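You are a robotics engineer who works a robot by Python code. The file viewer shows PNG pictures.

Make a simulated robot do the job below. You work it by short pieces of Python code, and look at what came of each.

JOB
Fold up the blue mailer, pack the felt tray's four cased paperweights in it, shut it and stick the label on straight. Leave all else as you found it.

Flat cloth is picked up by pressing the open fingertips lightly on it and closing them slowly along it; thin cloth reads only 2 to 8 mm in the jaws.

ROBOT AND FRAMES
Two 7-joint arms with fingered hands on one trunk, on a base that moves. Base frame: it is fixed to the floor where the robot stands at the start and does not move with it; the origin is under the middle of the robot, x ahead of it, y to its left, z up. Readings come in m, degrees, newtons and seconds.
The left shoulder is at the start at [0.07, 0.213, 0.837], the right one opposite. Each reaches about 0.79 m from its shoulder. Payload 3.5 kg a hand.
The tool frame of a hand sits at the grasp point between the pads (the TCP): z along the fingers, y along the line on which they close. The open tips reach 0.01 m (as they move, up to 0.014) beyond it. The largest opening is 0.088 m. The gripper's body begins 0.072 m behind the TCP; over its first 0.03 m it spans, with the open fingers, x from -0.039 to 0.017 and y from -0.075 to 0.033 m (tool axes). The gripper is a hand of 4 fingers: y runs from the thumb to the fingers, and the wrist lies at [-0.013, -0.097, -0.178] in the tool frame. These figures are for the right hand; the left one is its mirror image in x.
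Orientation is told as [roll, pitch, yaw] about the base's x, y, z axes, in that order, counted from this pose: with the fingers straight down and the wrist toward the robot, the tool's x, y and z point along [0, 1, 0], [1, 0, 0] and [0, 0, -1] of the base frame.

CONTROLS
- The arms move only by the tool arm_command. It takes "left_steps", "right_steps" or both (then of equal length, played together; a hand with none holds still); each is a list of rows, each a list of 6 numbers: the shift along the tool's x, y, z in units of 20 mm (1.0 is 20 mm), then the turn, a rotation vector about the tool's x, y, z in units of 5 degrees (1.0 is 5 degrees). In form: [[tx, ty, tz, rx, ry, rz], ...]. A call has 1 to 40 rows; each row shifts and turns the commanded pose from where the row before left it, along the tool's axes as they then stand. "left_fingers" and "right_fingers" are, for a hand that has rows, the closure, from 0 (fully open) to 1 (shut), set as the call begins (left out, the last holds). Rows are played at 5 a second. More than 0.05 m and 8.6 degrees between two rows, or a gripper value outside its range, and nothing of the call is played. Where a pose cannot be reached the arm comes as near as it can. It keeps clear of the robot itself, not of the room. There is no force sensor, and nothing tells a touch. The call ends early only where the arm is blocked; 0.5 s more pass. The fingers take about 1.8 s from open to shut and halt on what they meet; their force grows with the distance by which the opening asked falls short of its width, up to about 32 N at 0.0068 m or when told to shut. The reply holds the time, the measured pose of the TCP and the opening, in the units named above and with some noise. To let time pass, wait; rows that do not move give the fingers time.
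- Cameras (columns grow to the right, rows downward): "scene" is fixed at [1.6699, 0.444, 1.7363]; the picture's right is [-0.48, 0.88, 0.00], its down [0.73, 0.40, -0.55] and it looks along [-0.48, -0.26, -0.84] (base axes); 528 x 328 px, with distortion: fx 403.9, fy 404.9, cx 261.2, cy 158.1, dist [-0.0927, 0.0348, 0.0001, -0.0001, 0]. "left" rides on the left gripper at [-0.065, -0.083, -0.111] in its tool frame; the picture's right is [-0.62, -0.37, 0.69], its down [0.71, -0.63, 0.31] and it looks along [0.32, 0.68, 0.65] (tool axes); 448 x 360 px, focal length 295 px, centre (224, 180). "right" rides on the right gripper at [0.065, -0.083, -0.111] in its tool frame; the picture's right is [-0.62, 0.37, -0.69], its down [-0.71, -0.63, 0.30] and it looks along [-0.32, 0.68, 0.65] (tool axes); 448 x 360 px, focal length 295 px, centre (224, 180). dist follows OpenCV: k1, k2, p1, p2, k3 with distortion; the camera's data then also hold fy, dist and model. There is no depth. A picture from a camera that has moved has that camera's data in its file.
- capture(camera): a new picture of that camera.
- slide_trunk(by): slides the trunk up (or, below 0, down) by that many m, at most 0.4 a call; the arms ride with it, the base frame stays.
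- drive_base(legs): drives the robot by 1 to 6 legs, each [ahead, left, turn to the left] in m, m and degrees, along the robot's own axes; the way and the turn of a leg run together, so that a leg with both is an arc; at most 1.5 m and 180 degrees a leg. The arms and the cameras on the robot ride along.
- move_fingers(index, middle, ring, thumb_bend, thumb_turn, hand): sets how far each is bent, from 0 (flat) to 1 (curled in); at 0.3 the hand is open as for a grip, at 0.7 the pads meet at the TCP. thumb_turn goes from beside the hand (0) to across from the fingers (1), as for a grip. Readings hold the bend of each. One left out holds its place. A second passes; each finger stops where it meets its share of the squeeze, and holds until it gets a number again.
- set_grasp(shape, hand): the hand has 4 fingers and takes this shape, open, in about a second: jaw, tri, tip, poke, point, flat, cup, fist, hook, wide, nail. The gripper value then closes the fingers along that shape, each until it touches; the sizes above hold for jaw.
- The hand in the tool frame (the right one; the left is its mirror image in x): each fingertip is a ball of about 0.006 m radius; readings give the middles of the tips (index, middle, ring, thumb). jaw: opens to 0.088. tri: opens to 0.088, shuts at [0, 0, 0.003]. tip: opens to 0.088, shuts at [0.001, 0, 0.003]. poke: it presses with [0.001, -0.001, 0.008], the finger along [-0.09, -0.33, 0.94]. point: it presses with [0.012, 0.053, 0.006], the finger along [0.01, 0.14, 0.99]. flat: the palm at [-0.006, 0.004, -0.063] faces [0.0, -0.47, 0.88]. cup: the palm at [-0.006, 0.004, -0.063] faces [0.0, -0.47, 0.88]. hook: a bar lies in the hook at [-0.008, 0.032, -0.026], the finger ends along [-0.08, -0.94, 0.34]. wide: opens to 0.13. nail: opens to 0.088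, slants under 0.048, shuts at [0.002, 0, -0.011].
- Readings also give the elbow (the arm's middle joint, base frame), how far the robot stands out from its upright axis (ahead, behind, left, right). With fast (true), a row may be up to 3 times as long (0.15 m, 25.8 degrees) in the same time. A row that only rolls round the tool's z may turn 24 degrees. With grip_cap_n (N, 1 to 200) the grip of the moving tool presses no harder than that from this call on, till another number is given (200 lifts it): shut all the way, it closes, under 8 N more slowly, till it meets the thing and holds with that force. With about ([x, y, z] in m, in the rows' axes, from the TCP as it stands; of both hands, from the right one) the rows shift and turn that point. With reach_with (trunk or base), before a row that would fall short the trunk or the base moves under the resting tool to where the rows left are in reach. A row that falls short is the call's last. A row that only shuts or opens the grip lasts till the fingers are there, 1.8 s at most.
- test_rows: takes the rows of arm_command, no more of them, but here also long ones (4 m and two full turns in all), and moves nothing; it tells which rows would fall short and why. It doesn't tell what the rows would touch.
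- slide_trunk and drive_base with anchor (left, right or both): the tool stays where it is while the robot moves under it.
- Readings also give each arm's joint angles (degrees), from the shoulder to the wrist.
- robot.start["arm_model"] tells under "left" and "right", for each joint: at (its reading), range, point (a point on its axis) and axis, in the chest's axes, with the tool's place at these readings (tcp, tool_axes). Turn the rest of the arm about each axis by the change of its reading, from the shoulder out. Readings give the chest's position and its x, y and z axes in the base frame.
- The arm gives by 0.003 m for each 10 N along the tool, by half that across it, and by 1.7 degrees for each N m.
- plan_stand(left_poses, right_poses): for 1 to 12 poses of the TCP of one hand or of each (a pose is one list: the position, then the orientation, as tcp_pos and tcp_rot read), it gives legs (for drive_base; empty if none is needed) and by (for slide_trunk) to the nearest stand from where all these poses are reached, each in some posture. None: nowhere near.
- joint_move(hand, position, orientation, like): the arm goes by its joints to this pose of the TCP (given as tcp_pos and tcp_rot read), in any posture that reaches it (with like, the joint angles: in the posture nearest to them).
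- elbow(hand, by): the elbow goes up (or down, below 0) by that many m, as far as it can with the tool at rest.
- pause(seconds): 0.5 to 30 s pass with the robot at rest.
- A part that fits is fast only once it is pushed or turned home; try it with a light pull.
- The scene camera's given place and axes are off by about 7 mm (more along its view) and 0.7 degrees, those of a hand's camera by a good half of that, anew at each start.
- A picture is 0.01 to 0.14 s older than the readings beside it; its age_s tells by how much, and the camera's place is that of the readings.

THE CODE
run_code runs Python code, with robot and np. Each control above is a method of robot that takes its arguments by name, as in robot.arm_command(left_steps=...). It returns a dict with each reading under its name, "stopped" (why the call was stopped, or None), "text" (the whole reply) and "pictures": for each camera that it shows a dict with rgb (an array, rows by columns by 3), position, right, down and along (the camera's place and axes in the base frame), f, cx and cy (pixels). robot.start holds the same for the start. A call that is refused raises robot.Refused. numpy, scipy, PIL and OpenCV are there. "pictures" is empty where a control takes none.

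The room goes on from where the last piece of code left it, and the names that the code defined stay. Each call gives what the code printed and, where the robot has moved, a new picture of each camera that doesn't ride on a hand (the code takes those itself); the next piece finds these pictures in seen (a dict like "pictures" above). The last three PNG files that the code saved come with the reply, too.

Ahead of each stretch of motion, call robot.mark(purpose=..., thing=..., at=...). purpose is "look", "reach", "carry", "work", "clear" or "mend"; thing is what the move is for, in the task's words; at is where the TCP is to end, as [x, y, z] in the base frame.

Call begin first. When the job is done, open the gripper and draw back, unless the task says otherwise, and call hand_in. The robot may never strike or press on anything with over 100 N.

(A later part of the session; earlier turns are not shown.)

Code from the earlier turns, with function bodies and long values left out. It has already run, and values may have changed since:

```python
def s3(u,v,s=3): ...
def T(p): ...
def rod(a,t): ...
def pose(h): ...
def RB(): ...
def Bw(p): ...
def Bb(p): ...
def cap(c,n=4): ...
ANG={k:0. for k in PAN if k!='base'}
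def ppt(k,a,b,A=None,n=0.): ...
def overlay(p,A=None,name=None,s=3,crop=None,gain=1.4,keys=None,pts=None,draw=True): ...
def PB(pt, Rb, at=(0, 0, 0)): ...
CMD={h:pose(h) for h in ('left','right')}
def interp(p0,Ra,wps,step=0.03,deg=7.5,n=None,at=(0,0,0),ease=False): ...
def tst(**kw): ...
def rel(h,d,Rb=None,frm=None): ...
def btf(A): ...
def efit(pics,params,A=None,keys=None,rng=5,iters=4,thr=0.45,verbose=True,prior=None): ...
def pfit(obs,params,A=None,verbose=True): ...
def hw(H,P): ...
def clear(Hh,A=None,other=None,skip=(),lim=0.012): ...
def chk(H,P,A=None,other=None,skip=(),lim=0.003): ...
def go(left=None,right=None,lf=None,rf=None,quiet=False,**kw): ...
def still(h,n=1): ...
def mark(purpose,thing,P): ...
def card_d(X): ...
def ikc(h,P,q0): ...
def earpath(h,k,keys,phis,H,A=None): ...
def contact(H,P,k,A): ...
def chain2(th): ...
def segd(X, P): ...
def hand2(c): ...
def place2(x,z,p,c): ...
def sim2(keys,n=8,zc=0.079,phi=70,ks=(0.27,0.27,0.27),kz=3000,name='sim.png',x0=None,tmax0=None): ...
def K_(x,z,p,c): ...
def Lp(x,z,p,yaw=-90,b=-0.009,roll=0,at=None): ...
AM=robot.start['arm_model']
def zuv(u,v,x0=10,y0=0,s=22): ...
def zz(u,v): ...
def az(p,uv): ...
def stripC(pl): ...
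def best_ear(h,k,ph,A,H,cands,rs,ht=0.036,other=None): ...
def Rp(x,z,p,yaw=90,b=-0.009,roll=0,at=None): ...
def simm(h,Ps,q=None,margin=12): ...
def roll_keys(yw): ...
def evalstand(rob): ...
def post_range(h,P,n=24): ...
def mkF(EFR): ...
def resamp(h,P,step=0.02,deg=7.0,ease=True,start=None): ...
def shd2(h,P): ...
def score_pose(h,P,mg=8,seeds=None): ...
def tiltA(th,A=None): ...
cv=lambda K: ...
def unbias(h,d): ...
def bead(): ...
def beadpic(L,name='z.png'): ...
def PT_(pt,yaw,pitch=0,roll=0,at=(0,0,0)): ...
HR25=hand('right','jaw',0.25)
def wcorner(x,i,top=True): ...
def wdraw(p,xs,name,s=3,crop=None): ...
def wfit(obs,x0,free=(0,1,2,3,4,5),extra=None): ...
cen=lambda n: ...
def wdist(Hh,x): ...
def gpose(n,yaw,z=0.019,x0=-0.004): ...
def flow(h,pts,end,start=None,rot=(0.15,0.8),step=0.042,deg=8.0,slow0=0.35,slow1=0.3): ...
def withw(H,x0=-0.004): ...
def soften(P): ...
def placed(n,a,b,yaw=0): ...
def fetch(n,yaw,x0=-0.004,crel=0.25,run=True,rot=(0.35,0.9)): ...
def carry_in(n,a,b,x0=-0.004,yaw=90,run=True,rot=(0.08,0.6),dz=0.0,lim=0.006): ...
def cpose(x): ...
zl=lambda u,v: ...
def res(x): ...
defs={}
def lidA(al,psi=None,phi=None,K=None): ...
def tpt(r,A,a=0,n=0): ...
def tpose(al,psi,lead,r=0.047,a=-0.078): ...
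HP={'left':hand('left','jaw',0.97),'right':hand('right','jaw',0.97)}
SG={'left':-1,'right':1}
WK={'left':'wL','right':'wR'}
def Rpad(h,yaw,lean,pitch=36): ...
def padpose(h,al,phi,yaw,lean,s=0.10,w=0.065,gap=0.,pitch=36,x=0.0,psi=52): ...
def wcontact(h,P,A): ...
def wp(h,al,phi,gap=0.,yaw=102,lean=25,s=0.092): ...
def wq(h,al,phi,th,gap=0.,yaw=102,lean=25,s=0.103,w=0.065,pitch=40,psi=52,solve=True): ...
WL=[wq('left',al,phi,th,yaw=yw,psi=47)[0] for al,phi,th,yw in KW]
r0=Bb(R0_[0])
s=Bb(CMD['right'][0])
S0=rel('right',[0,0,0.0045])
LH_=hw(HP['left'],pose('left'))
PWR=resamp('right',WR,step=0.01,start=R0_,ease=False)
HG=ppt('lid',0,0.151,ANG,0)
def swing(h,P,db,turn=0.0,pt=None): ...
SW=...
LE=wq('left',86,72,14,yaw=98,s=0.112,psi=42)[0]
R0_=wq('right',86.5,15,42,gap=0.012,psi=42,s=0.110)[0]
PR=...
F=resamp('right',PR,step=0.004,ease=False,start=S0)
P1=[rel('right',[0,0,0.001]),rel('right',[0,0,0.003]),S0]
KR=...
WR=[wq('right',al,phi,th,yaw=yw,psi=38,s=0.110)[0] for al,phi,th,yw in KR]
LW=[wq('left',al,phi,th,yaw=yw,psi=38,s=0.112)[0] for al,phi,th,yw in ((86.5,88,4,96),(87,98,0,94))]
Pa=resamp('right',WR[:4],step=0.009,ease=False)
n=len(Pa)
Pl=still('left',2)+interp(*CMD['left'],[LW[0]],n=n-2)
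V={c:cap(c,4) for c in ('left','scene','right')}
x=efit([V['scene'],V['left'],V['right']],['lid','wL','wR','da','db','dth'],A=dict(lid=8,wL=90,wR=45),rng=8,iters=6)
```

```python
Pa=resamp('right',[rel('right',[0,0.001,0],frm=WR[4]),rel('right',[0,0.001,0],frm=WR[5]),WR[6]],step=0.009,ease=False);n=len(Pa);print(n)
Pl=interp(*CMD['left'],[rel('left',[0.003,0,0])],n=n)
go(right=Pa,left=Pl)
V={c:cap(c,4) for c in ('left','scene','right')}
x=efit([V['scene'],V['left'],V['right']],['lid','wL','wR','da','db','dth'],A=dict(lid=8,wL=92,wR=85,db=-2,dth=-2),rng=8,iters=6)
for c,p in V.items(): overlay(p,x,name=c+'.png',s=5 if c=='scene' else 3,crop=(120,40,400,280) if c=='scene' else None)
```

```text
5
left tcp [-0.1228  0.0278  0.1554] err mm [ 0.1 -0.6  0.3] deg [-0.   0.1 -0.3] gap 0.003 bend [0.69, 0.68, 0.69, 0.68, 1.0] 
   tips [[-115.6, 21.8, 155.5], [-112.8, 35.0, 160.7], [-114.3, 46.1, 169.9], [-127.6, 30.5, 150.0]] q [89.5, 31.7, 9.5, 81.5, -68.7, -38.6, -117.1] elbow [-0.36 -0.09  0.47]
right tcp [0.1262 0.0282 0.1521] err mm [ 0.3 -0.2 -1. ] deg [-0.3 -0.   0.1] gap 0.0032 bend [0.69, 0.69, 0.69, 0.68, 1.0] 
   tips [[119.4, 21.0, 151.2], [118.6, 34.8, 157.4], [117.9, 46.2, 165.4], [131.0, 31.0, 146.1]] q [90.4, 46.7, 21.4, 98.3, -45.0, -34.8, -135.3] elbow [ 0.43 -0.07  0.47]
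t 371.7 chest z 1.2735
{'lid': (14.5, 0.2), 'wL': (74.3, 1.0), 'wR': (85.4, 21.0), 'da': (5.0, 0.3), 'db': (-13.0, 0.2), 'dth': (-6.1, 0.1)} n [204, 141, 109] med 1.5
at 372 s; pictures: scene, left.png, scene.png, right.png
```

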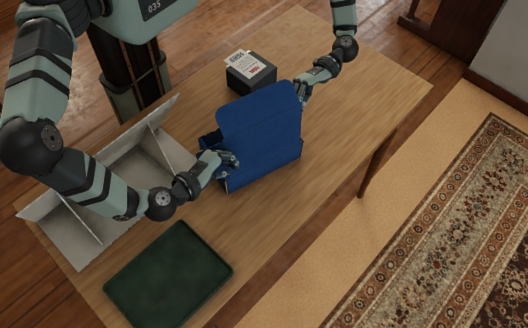

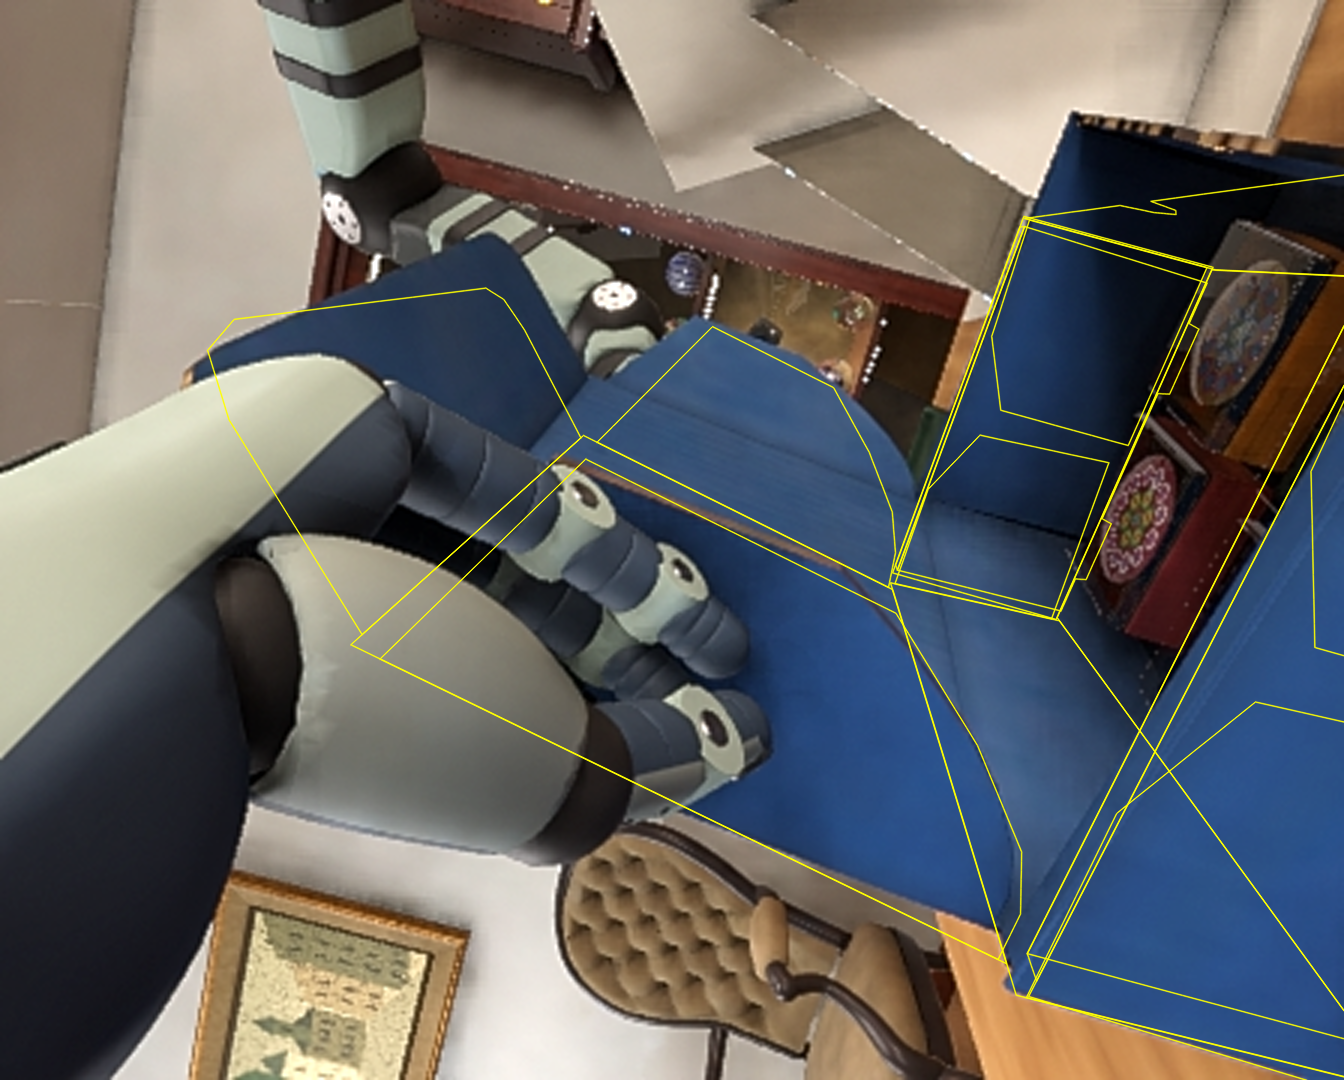

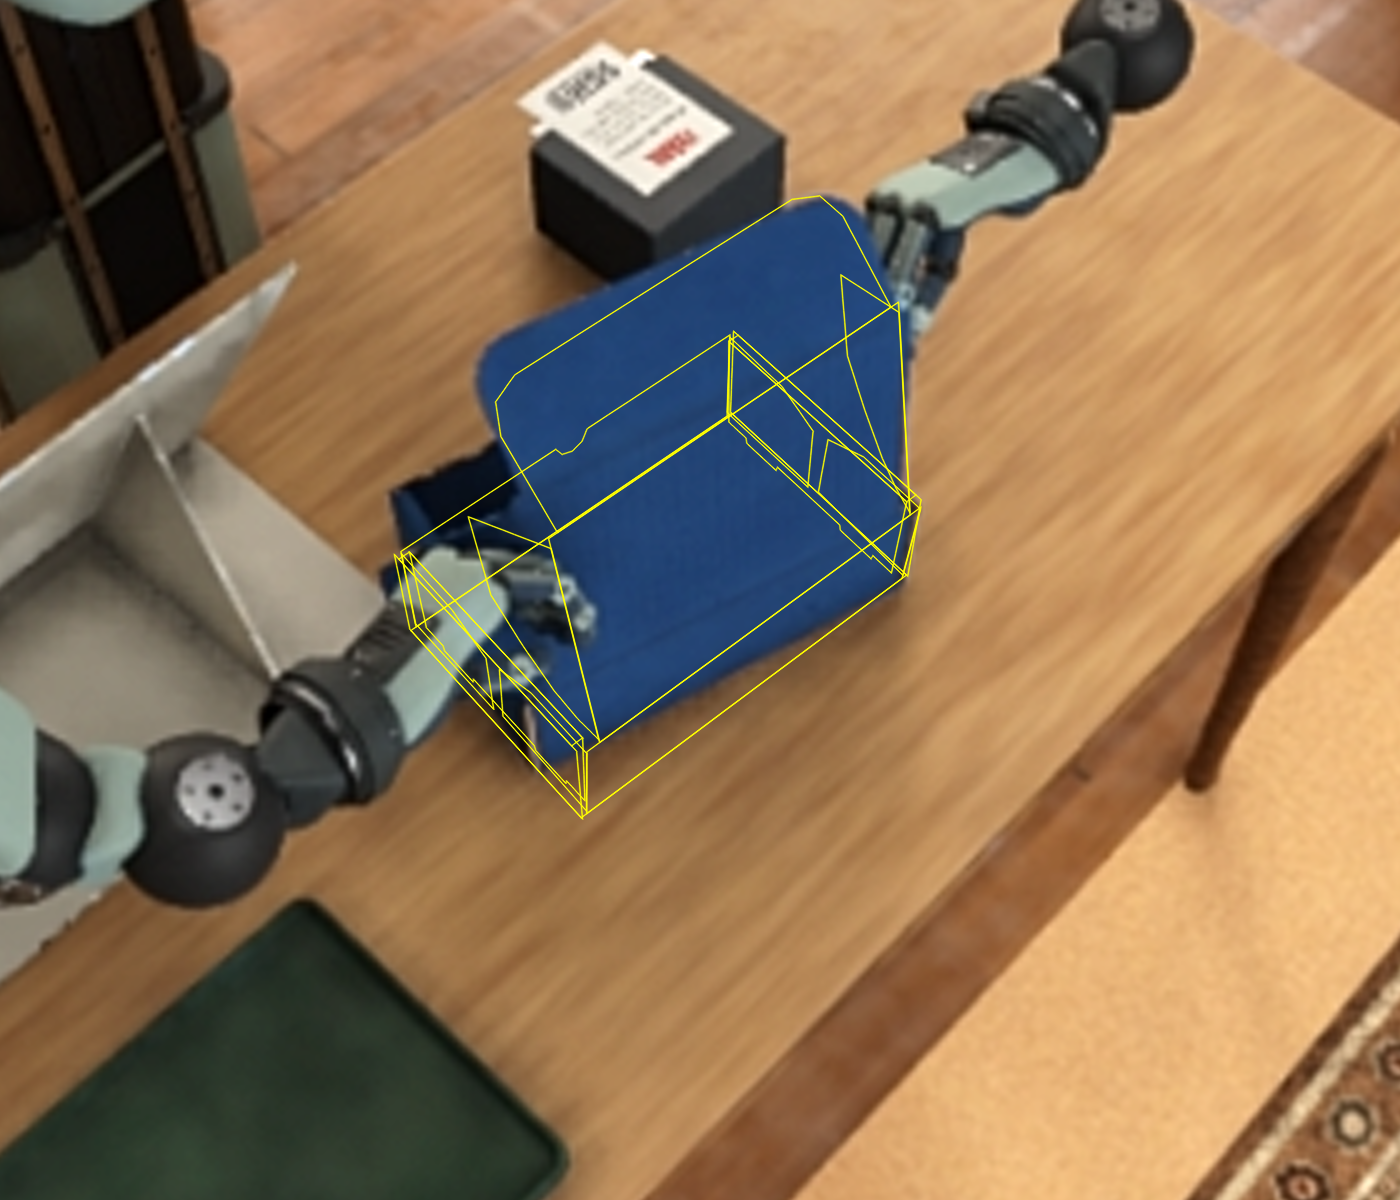

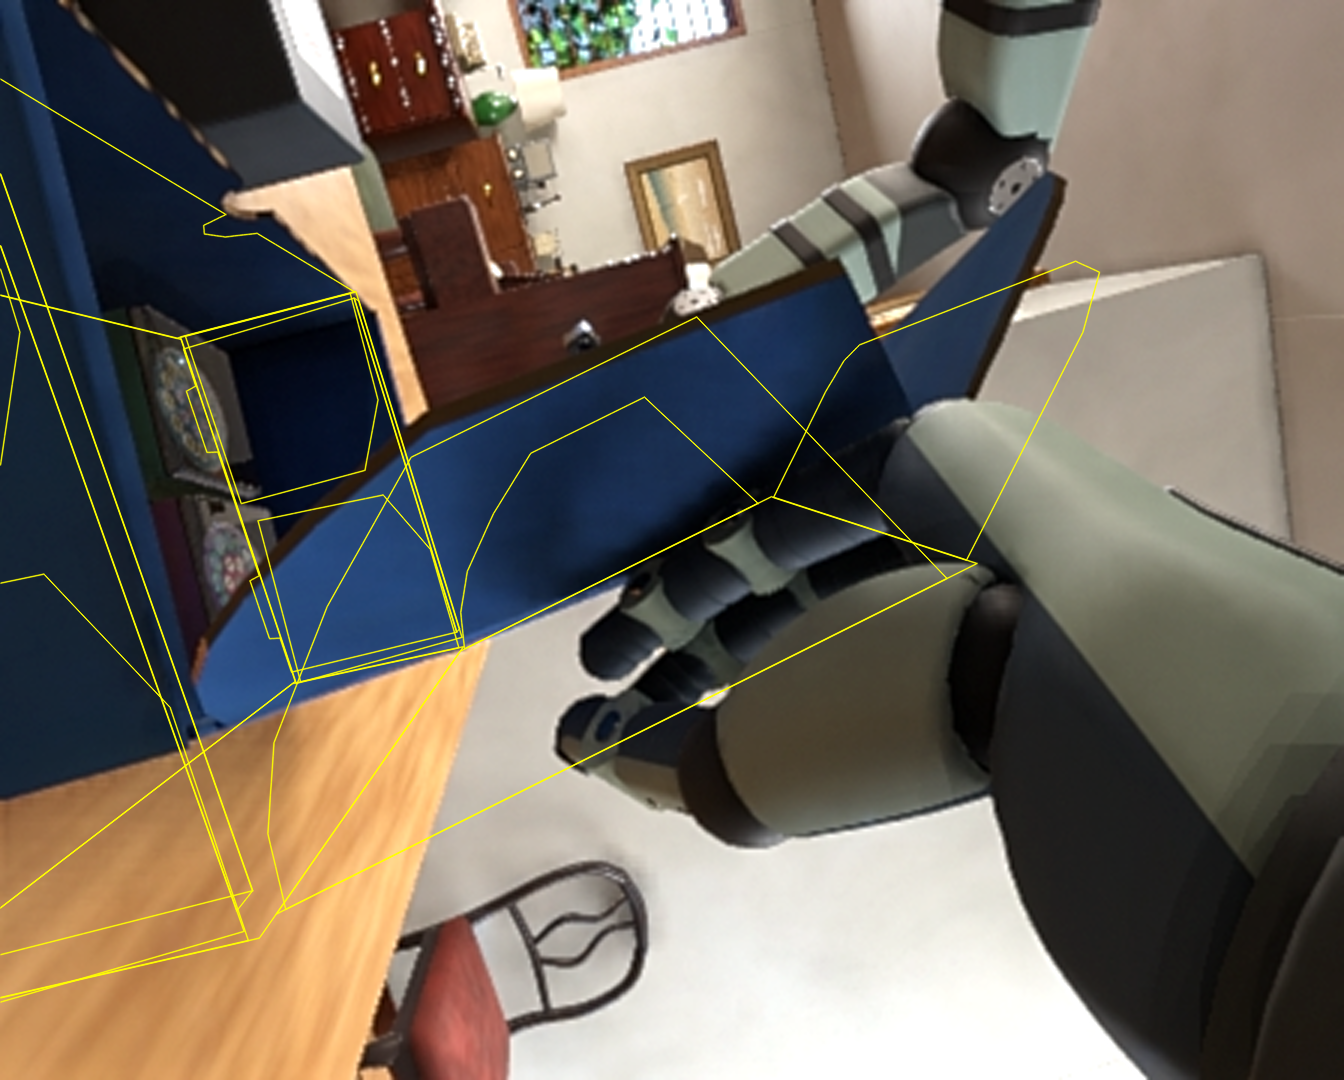

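```python
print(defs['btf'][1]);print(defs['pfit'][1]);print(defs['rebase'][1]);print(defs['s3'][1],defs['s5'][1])
A0=dict(lid=10,wL=75,wR=50,da=0,db=-28,dth=-16)
x=efit([V['scene']],['lid','da','db','dth'],A=A0,rng=8,iters=6)
x={**A0,**x}
x.update(efit([V['scene'],V['left'],V['right']],['lid','wL','wR','da','db','dth'],A=x,rng=12,iters=8))
x.update(efit([V['scene'],V['left'],V['right']],['lid','wL','wR','tuck','K','da','db','dth'],A=x,rng=5,iters=4))
for c,p in V.items(): overlay(p,x,name=c+'.png',s=5 if c=='scene' else 3,crop=(120,40,400,280) if c=='scene' else None)
```

```text
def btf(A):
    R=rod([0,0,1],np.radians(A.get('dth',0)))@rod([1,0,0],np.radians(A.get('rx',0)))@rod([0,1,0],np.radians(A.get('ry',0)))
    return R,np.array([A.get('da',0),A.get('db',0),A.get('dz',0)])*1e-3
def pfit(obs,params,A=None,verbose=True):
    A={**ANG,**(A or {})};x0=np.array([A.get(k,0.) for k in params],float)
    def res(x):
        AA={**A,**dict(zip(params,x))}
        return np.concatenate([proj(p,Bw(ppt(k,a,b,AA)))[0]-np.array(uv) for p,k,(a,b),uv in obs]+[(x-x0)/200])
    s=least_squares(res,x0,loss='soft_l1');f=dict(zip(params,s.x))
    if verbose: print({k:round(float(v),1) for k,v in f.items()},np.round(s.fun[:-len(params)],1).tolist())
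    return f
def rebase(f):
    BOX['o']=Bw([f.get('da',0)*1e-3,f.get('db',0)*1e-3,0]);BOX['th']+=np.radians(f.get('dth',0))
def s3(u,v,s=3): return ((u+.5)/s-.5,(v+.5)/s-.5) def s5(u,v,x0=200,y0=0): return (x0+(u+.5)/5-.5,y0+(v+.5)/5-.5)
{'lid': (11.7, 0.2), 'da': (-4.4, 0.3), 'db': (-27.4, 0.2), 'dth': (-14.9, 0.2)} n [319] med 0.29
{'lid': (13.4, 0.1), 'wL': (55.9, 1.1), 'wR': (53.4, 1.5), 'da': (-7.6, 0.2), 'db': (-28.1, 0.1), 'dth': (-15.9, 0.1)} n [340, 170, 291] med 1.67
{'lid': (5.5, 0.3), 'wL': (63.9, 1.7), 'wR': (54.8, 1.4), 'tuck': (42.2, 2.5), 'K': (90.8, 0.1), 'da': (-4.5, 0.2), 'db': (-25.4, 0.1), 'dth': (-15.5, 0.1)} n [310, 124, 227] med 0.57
at 372 s; pictures: left.png, scene.png, right.png
```

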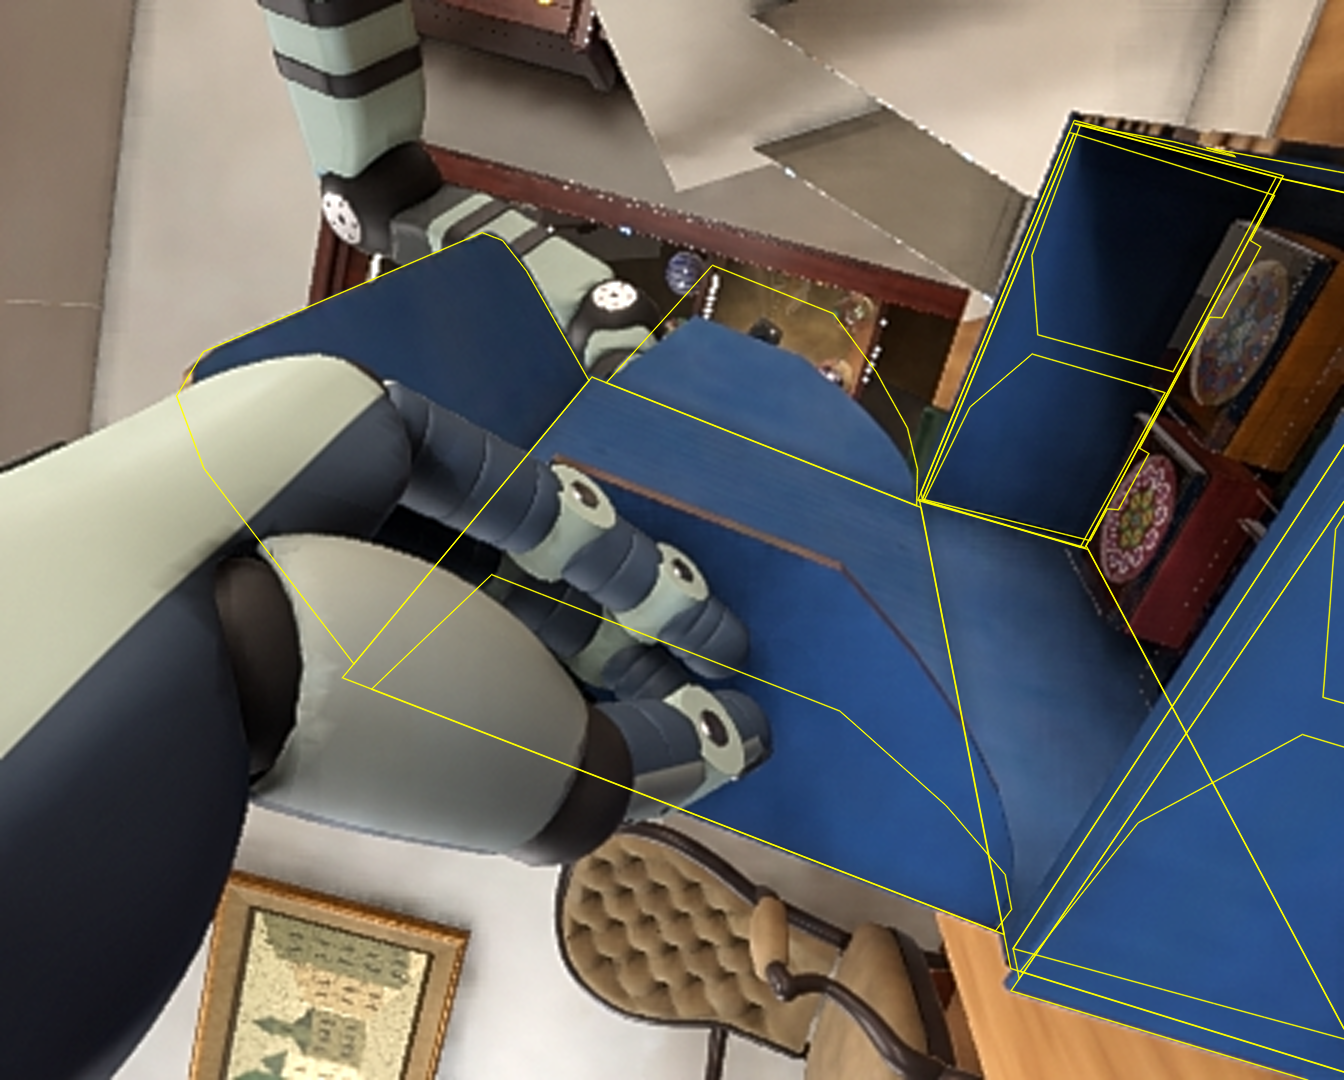

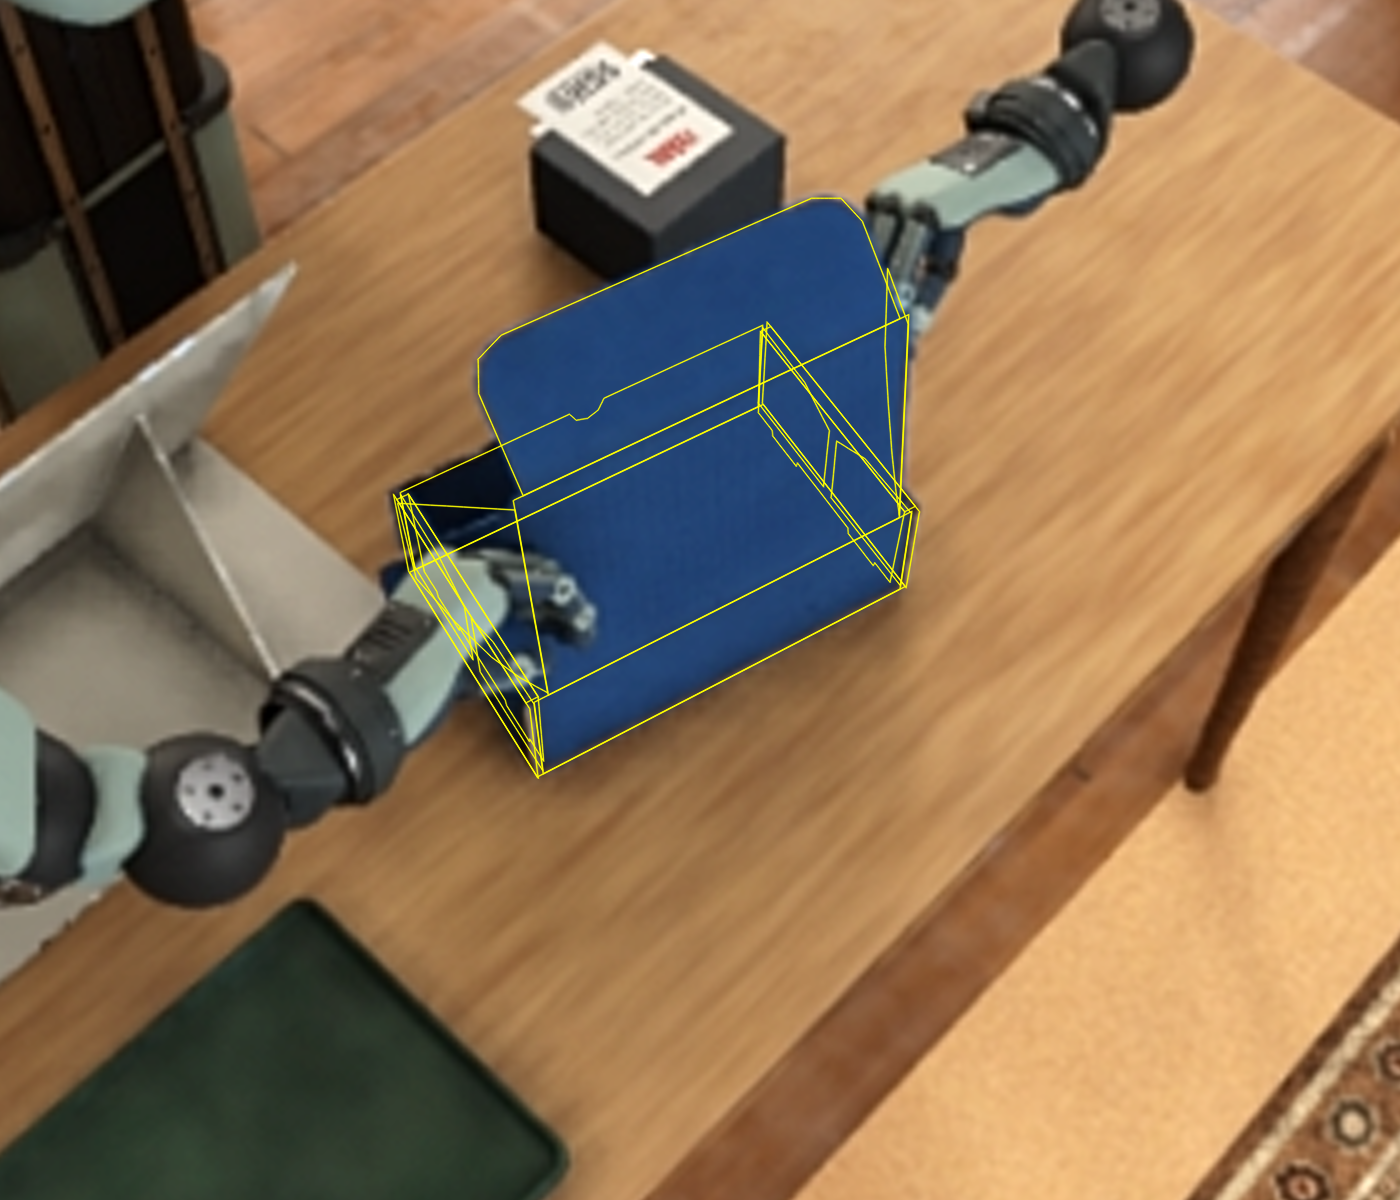

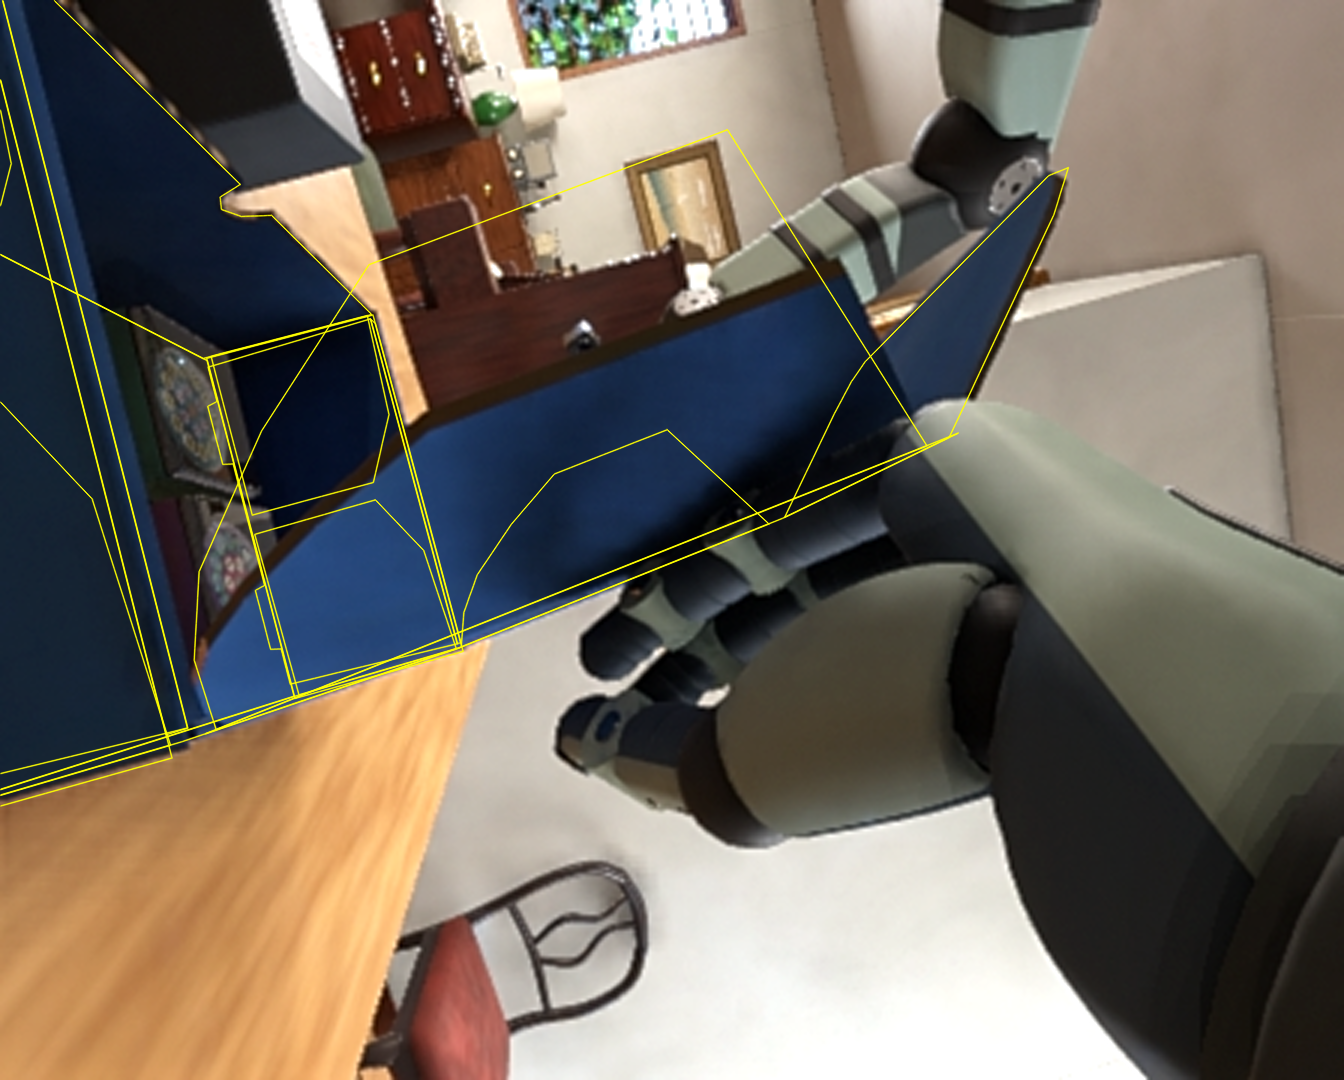

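```python
x['tuck']=46
obs=[(V['left'],'wL',(-0.172,0.215),s3(843,567)),(V['left'],'wL',(-0.172,0.271),s3(555,457)),(V['left'],'wR',(0.172,0.271),s3(700,318)),(V['left'],'wR',(0.172,0.215),s3(797,355)),
     (V['right'],'wR',(0.172,0.215),s3(428,416)),(V['right'],'wR',(0.172,0.271),s3(840,266))]
x.update(pfit(obs,['wL','wR'],A={**x,'wL':85,'wR':28}))
x.update(efit([V['scene'],V['left'],V['right']],['lid','wR','tuck','K','da','db','dth'],A=x,rng=4,iters=4))
for c,p in V.items(): overlay(p,x,name=c+'.png',s=5 if c=='scene' else 3,crop=(120,40,400,280) if c=='scene' else None)
X1=dict(x)
for h in ('left','right'): print(h,[str(v) for v in wcontact(h,pose(h),x)],clear(hw(HP[h],pose(h)),x,lim=0.004))
R_,t_=btf(x)
print([T(Bw(R_@np.array([a,b,0])+t_)).round(3).tolist() for a,b in ((0.12,-0.078),(0.12,0.078),(-0.12,-0.078),(-0.12,0.078))])
```

```text
{'wL': 93.5, 'wR': 20.5} [3.8, 1.2, 2.5, -0.5, -1.5, -0.0, 3.1, 2.4, -9.5, 4.6, -0.1, -2.1]
{'lid': (4.5, 0.2), 'wR': (21.6, 0.3), 'tuck': (45.5, 0.6), 'K': (90.7, 0.1), 'da': (-4.2, 0.1), 'db': (-25.6, 0.1), 'dth': (-15.3, 0.0)} n [296, 131, 235] med 0.5
left ['index', 'w', '0.06', 's', '0.11', 'd', '7.2'] {}
right ['index', 'w', '0.006', 's', '0.105', 'd', '-6.0'] {'index-lid': -2.8, 'middle-lid': 3.4, 'index-wR': -6.0, 'middle-wR': 3.4}
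[[0.705, 0.256, 0.002], [0.746, 0.407, 0.002], [0.474, 0.32, 0.002], [0.515, 0.47, 0.002]]
at 372 s; pictures: left.png, scene.png, right.png
```

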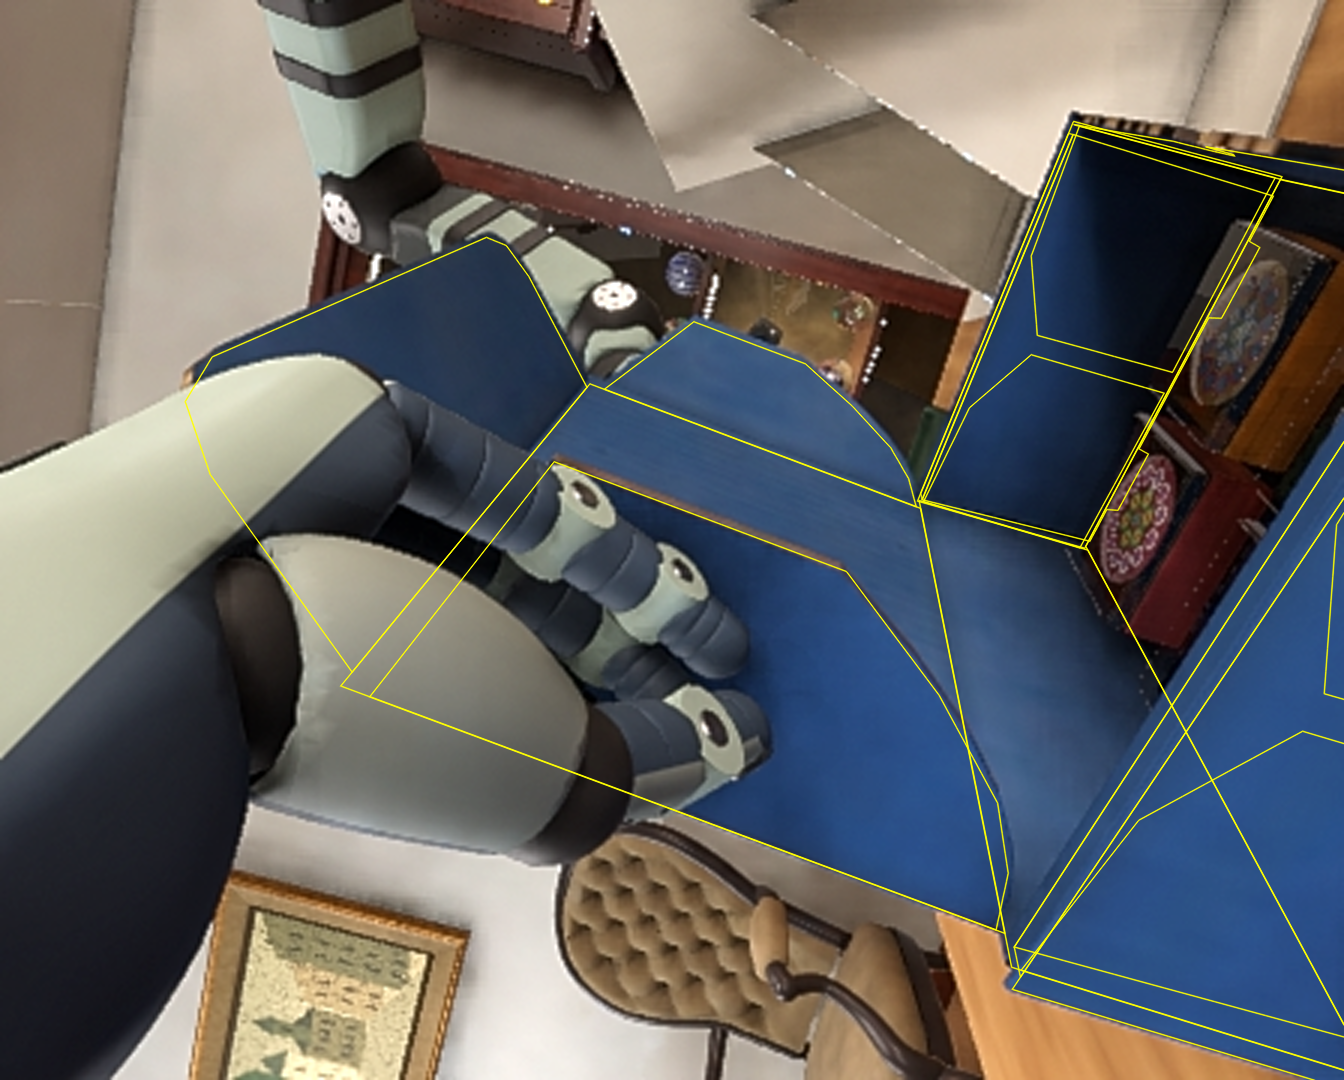

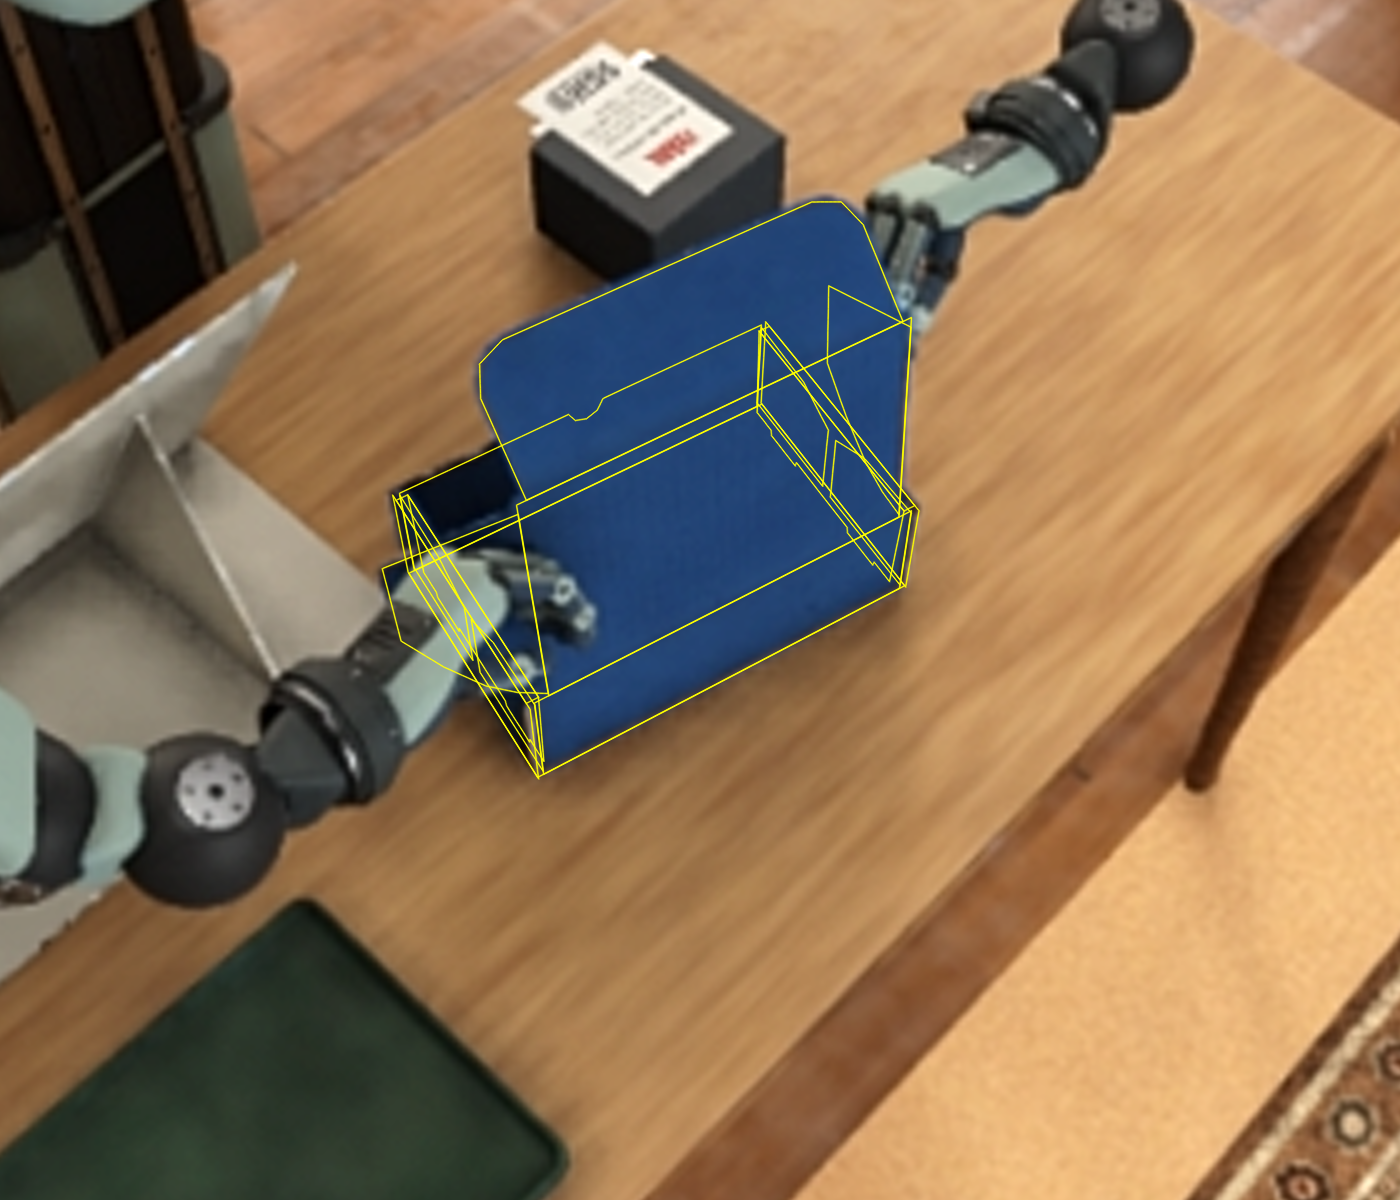

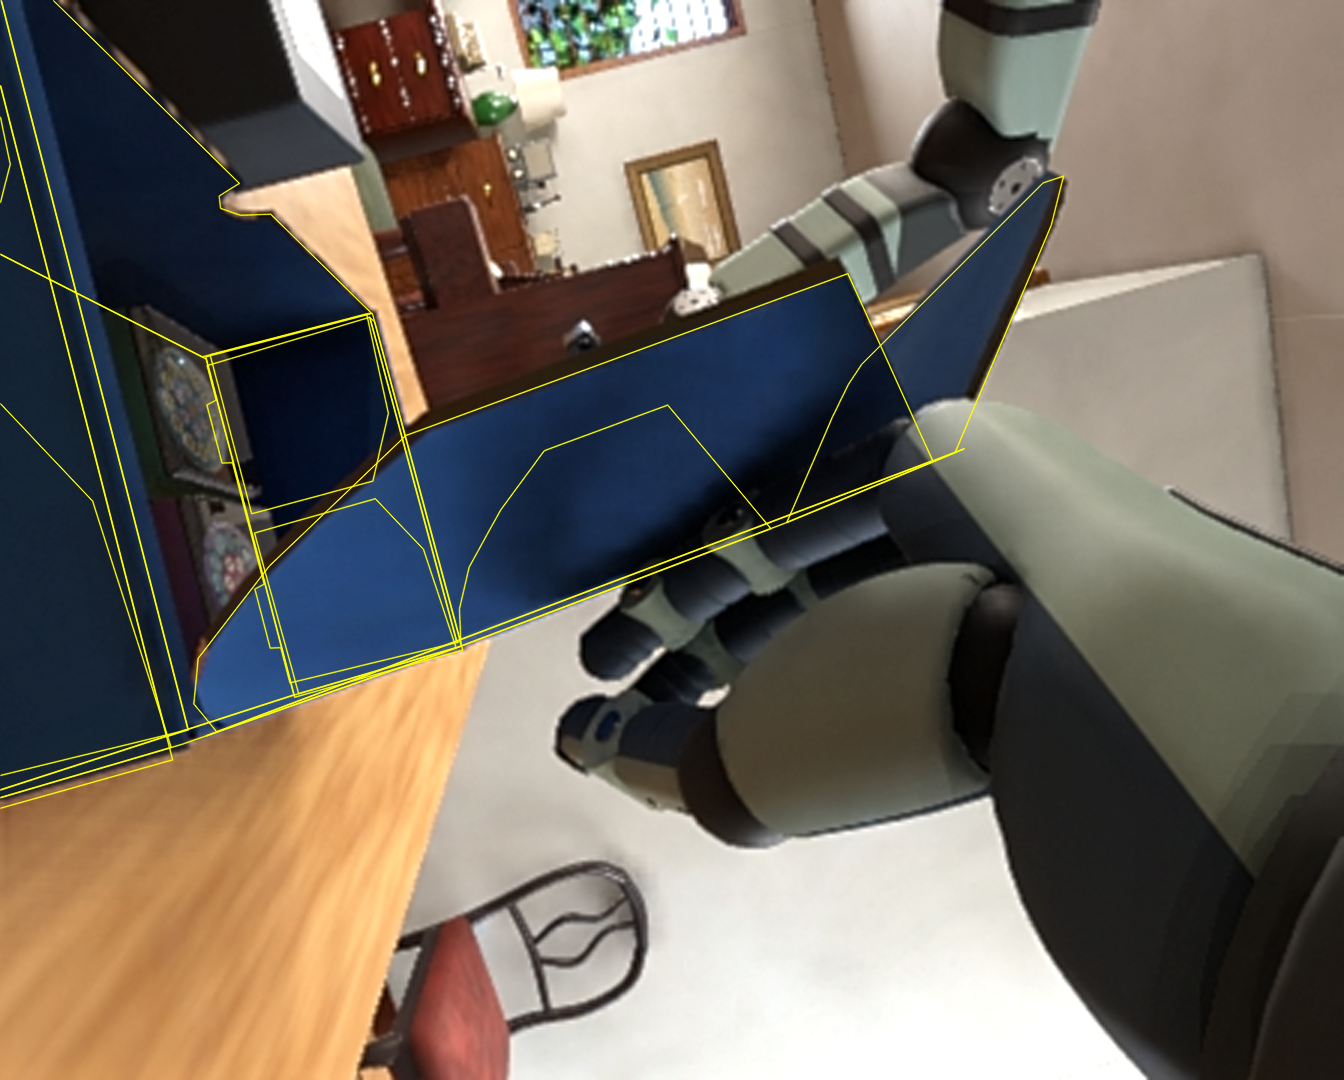

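```python
def edgepose(A,yaw,lean,gap,s=0.100,x=-0.007,pitch=40,h='right'):
    E=ppt(WK[h],SG[h]*0.172,0.151+s,{**ANG,**A},0);R=Rpad(h,yaw,lean,pitch);at=np.array([SG[h]*x,0.0235,-0.0085]);n=R@np.array([0,np.cos(np.radians(36)),np.sin(np.radians(36))])
    return PB(E-n*gap,R,at),E,n
Asb={**X1,'K':88.5,'lid':3.0,'wR':19}
for A in (X1,Asb): print(ppt('wR',0.172,0.251,{**ANG,**A},0).round(4))
for yaw,lean in ((78,-10),(78,0),(82,-12),(85,12),(75,-15)):
    P,E,n=edgepose(Asb,yaw,lean,0.012);p=Bb(P[0])
    PRx=flow('right',[[0.150,0.034,0.155],[0.192,0.008,0.156]],P,rot=(0.15,1.0),step=0.025)
    o=simm('right',PRx);F=resamp('right',PRx,step=0.004,ease=False)
    print(yaw,lean,p.round(3),n.round(2),len(PRx),'card',round(min(v[2] for v in o),3),o[-1][1].round(0),o[-1][3].round(2),round(max(v[0] for v in o),4),chk(HP['right'],F[5:],Asb,lim=0.012))
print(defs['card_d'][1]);print(np.array(AM['right']['range']).tolist())
```

```text
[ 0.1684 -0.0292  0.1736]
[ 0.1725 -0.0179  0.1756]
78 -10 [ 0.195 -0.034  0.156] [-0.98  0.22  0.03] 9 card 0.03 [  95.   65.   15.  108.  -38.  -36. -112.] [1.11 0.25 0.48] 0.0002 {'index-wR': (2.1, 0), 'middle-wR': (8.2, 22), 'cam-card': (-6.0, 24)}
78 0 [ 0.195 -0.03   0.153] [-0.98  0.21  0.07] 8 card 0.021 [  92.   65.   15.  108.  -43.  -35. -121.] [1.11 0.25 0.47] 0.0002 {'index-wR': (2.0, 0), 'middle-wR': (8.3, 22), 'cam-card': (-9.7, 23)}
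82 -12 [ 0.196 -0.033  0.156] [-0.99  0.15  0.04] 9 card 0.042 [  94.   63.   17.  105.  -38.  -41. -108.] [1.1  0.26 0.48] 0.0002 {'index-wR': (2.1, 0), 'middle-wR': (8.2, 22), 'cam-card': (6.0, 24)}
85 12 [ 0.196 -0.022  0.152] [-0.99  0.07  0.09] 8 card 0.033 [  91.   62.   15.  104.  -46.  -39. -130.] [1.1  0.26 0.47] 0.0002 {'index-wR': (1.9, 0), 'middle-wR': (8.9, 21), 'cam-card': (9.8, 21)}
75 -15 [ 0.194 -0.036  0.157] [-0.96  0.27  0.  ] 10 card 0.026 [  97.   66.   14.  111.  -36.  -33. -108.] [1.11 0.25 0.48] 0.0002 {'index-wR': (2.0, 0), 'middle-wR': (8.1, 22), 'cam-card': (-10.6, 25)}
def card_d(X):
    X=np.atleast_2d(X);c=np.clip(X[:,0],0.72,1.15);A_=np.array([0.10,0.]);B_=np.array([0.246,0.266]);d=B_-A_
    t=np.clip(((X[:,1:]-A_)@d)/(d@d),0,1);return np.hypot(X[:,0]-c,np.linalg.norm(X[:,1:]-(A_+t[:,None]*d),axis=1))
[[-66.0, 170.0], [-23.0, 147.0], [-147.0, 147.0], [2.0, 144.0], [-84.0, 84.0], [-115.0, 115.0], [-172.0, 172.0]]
at 372 s; pictures: none, as the robot has not moved
```

```python
P,E,n=edgepose(Asb,79,-10,0.011)
PRx=flow('right',[[0.150,0.033,0.155],[0.195,0.008,0.156]],P,rot=(0.15,1.0),step=0.03)
cam_=[T(p[0]+p[1]@[0.071,-0.094,-0.123]) for p in PRx];print(cam_[-1].round(3),card_d(cam_).min(),len(PRx))
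if tst(right=PRx):
    mark('mend','right wing of the lid',P)
    go(right=PRx)
    V={c:cap(c,4) for c in ('left','scene','right')}
    x={**Asb,**efit([V['scene'],V['left'],V['right']],['lid','wR','K','da','db','dth'],A=Asb,rng=6,iters=6)}
    for c,p in V.items(): overlay(p,x,name=c+'.png',s=5 if c=='scene' else 3,crop=(120,40,400,280) if c=='scene' else None)
```

```text
[0.943 0.265 0.208] 0.04447987481891535 8
every row is in reach
left tcp [-0.1224  0.0276  0.1554] err mm [ 0.5 -0.7  0.3] deg [-0.   0.1 -0.3] gap 0.0034 bend [0.69, 0.68, 0.69, 0.68, 1.0] 
   tips [[-115.2, 21.7, 155.5], [-113.3, 34.1, 160.1], [-113.9, 45.9, 169.9], [-127.3, 30.4, 150.0]] q [89.3, 31.7, 9.7, 81.2, -68.7, -38.7, -116.9] elbow [-0.36 -0.09  0.47]
right tcp [ 0.1939 -0.0335  0.1558] err mm [-0.4 -0.5  0.2] deg [-0.1 -0.2  0.1] gap 0.003 bend [0.69, 0.69, 0.69, 0.68, 1.0] 
   tips [[185.3, -36.5, 158.8], [189.0, -23.3, 156.1], [192.3, -9.7, 156.2], [198.5, -36.0, 149.6]] q [94.8, 64.8, 15.9, 107.9, -37.1, -36.7, -111.8] elbow [ 0.49 -0.14  0.48]
t 373.8 chest z 1.275
{'lid': (4.6, 0.4), 'wR': (17.4, 0.8), 'K': (89.9, 0.3), 'da': (-4.9, 0.2), 'db': (-26.2, 0.1), 'dth': (-15.6, 0.1)} n [343, 144, 205] med 0.69
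at 374 s; pictures: scene, left.png, scene.png, right.png
```

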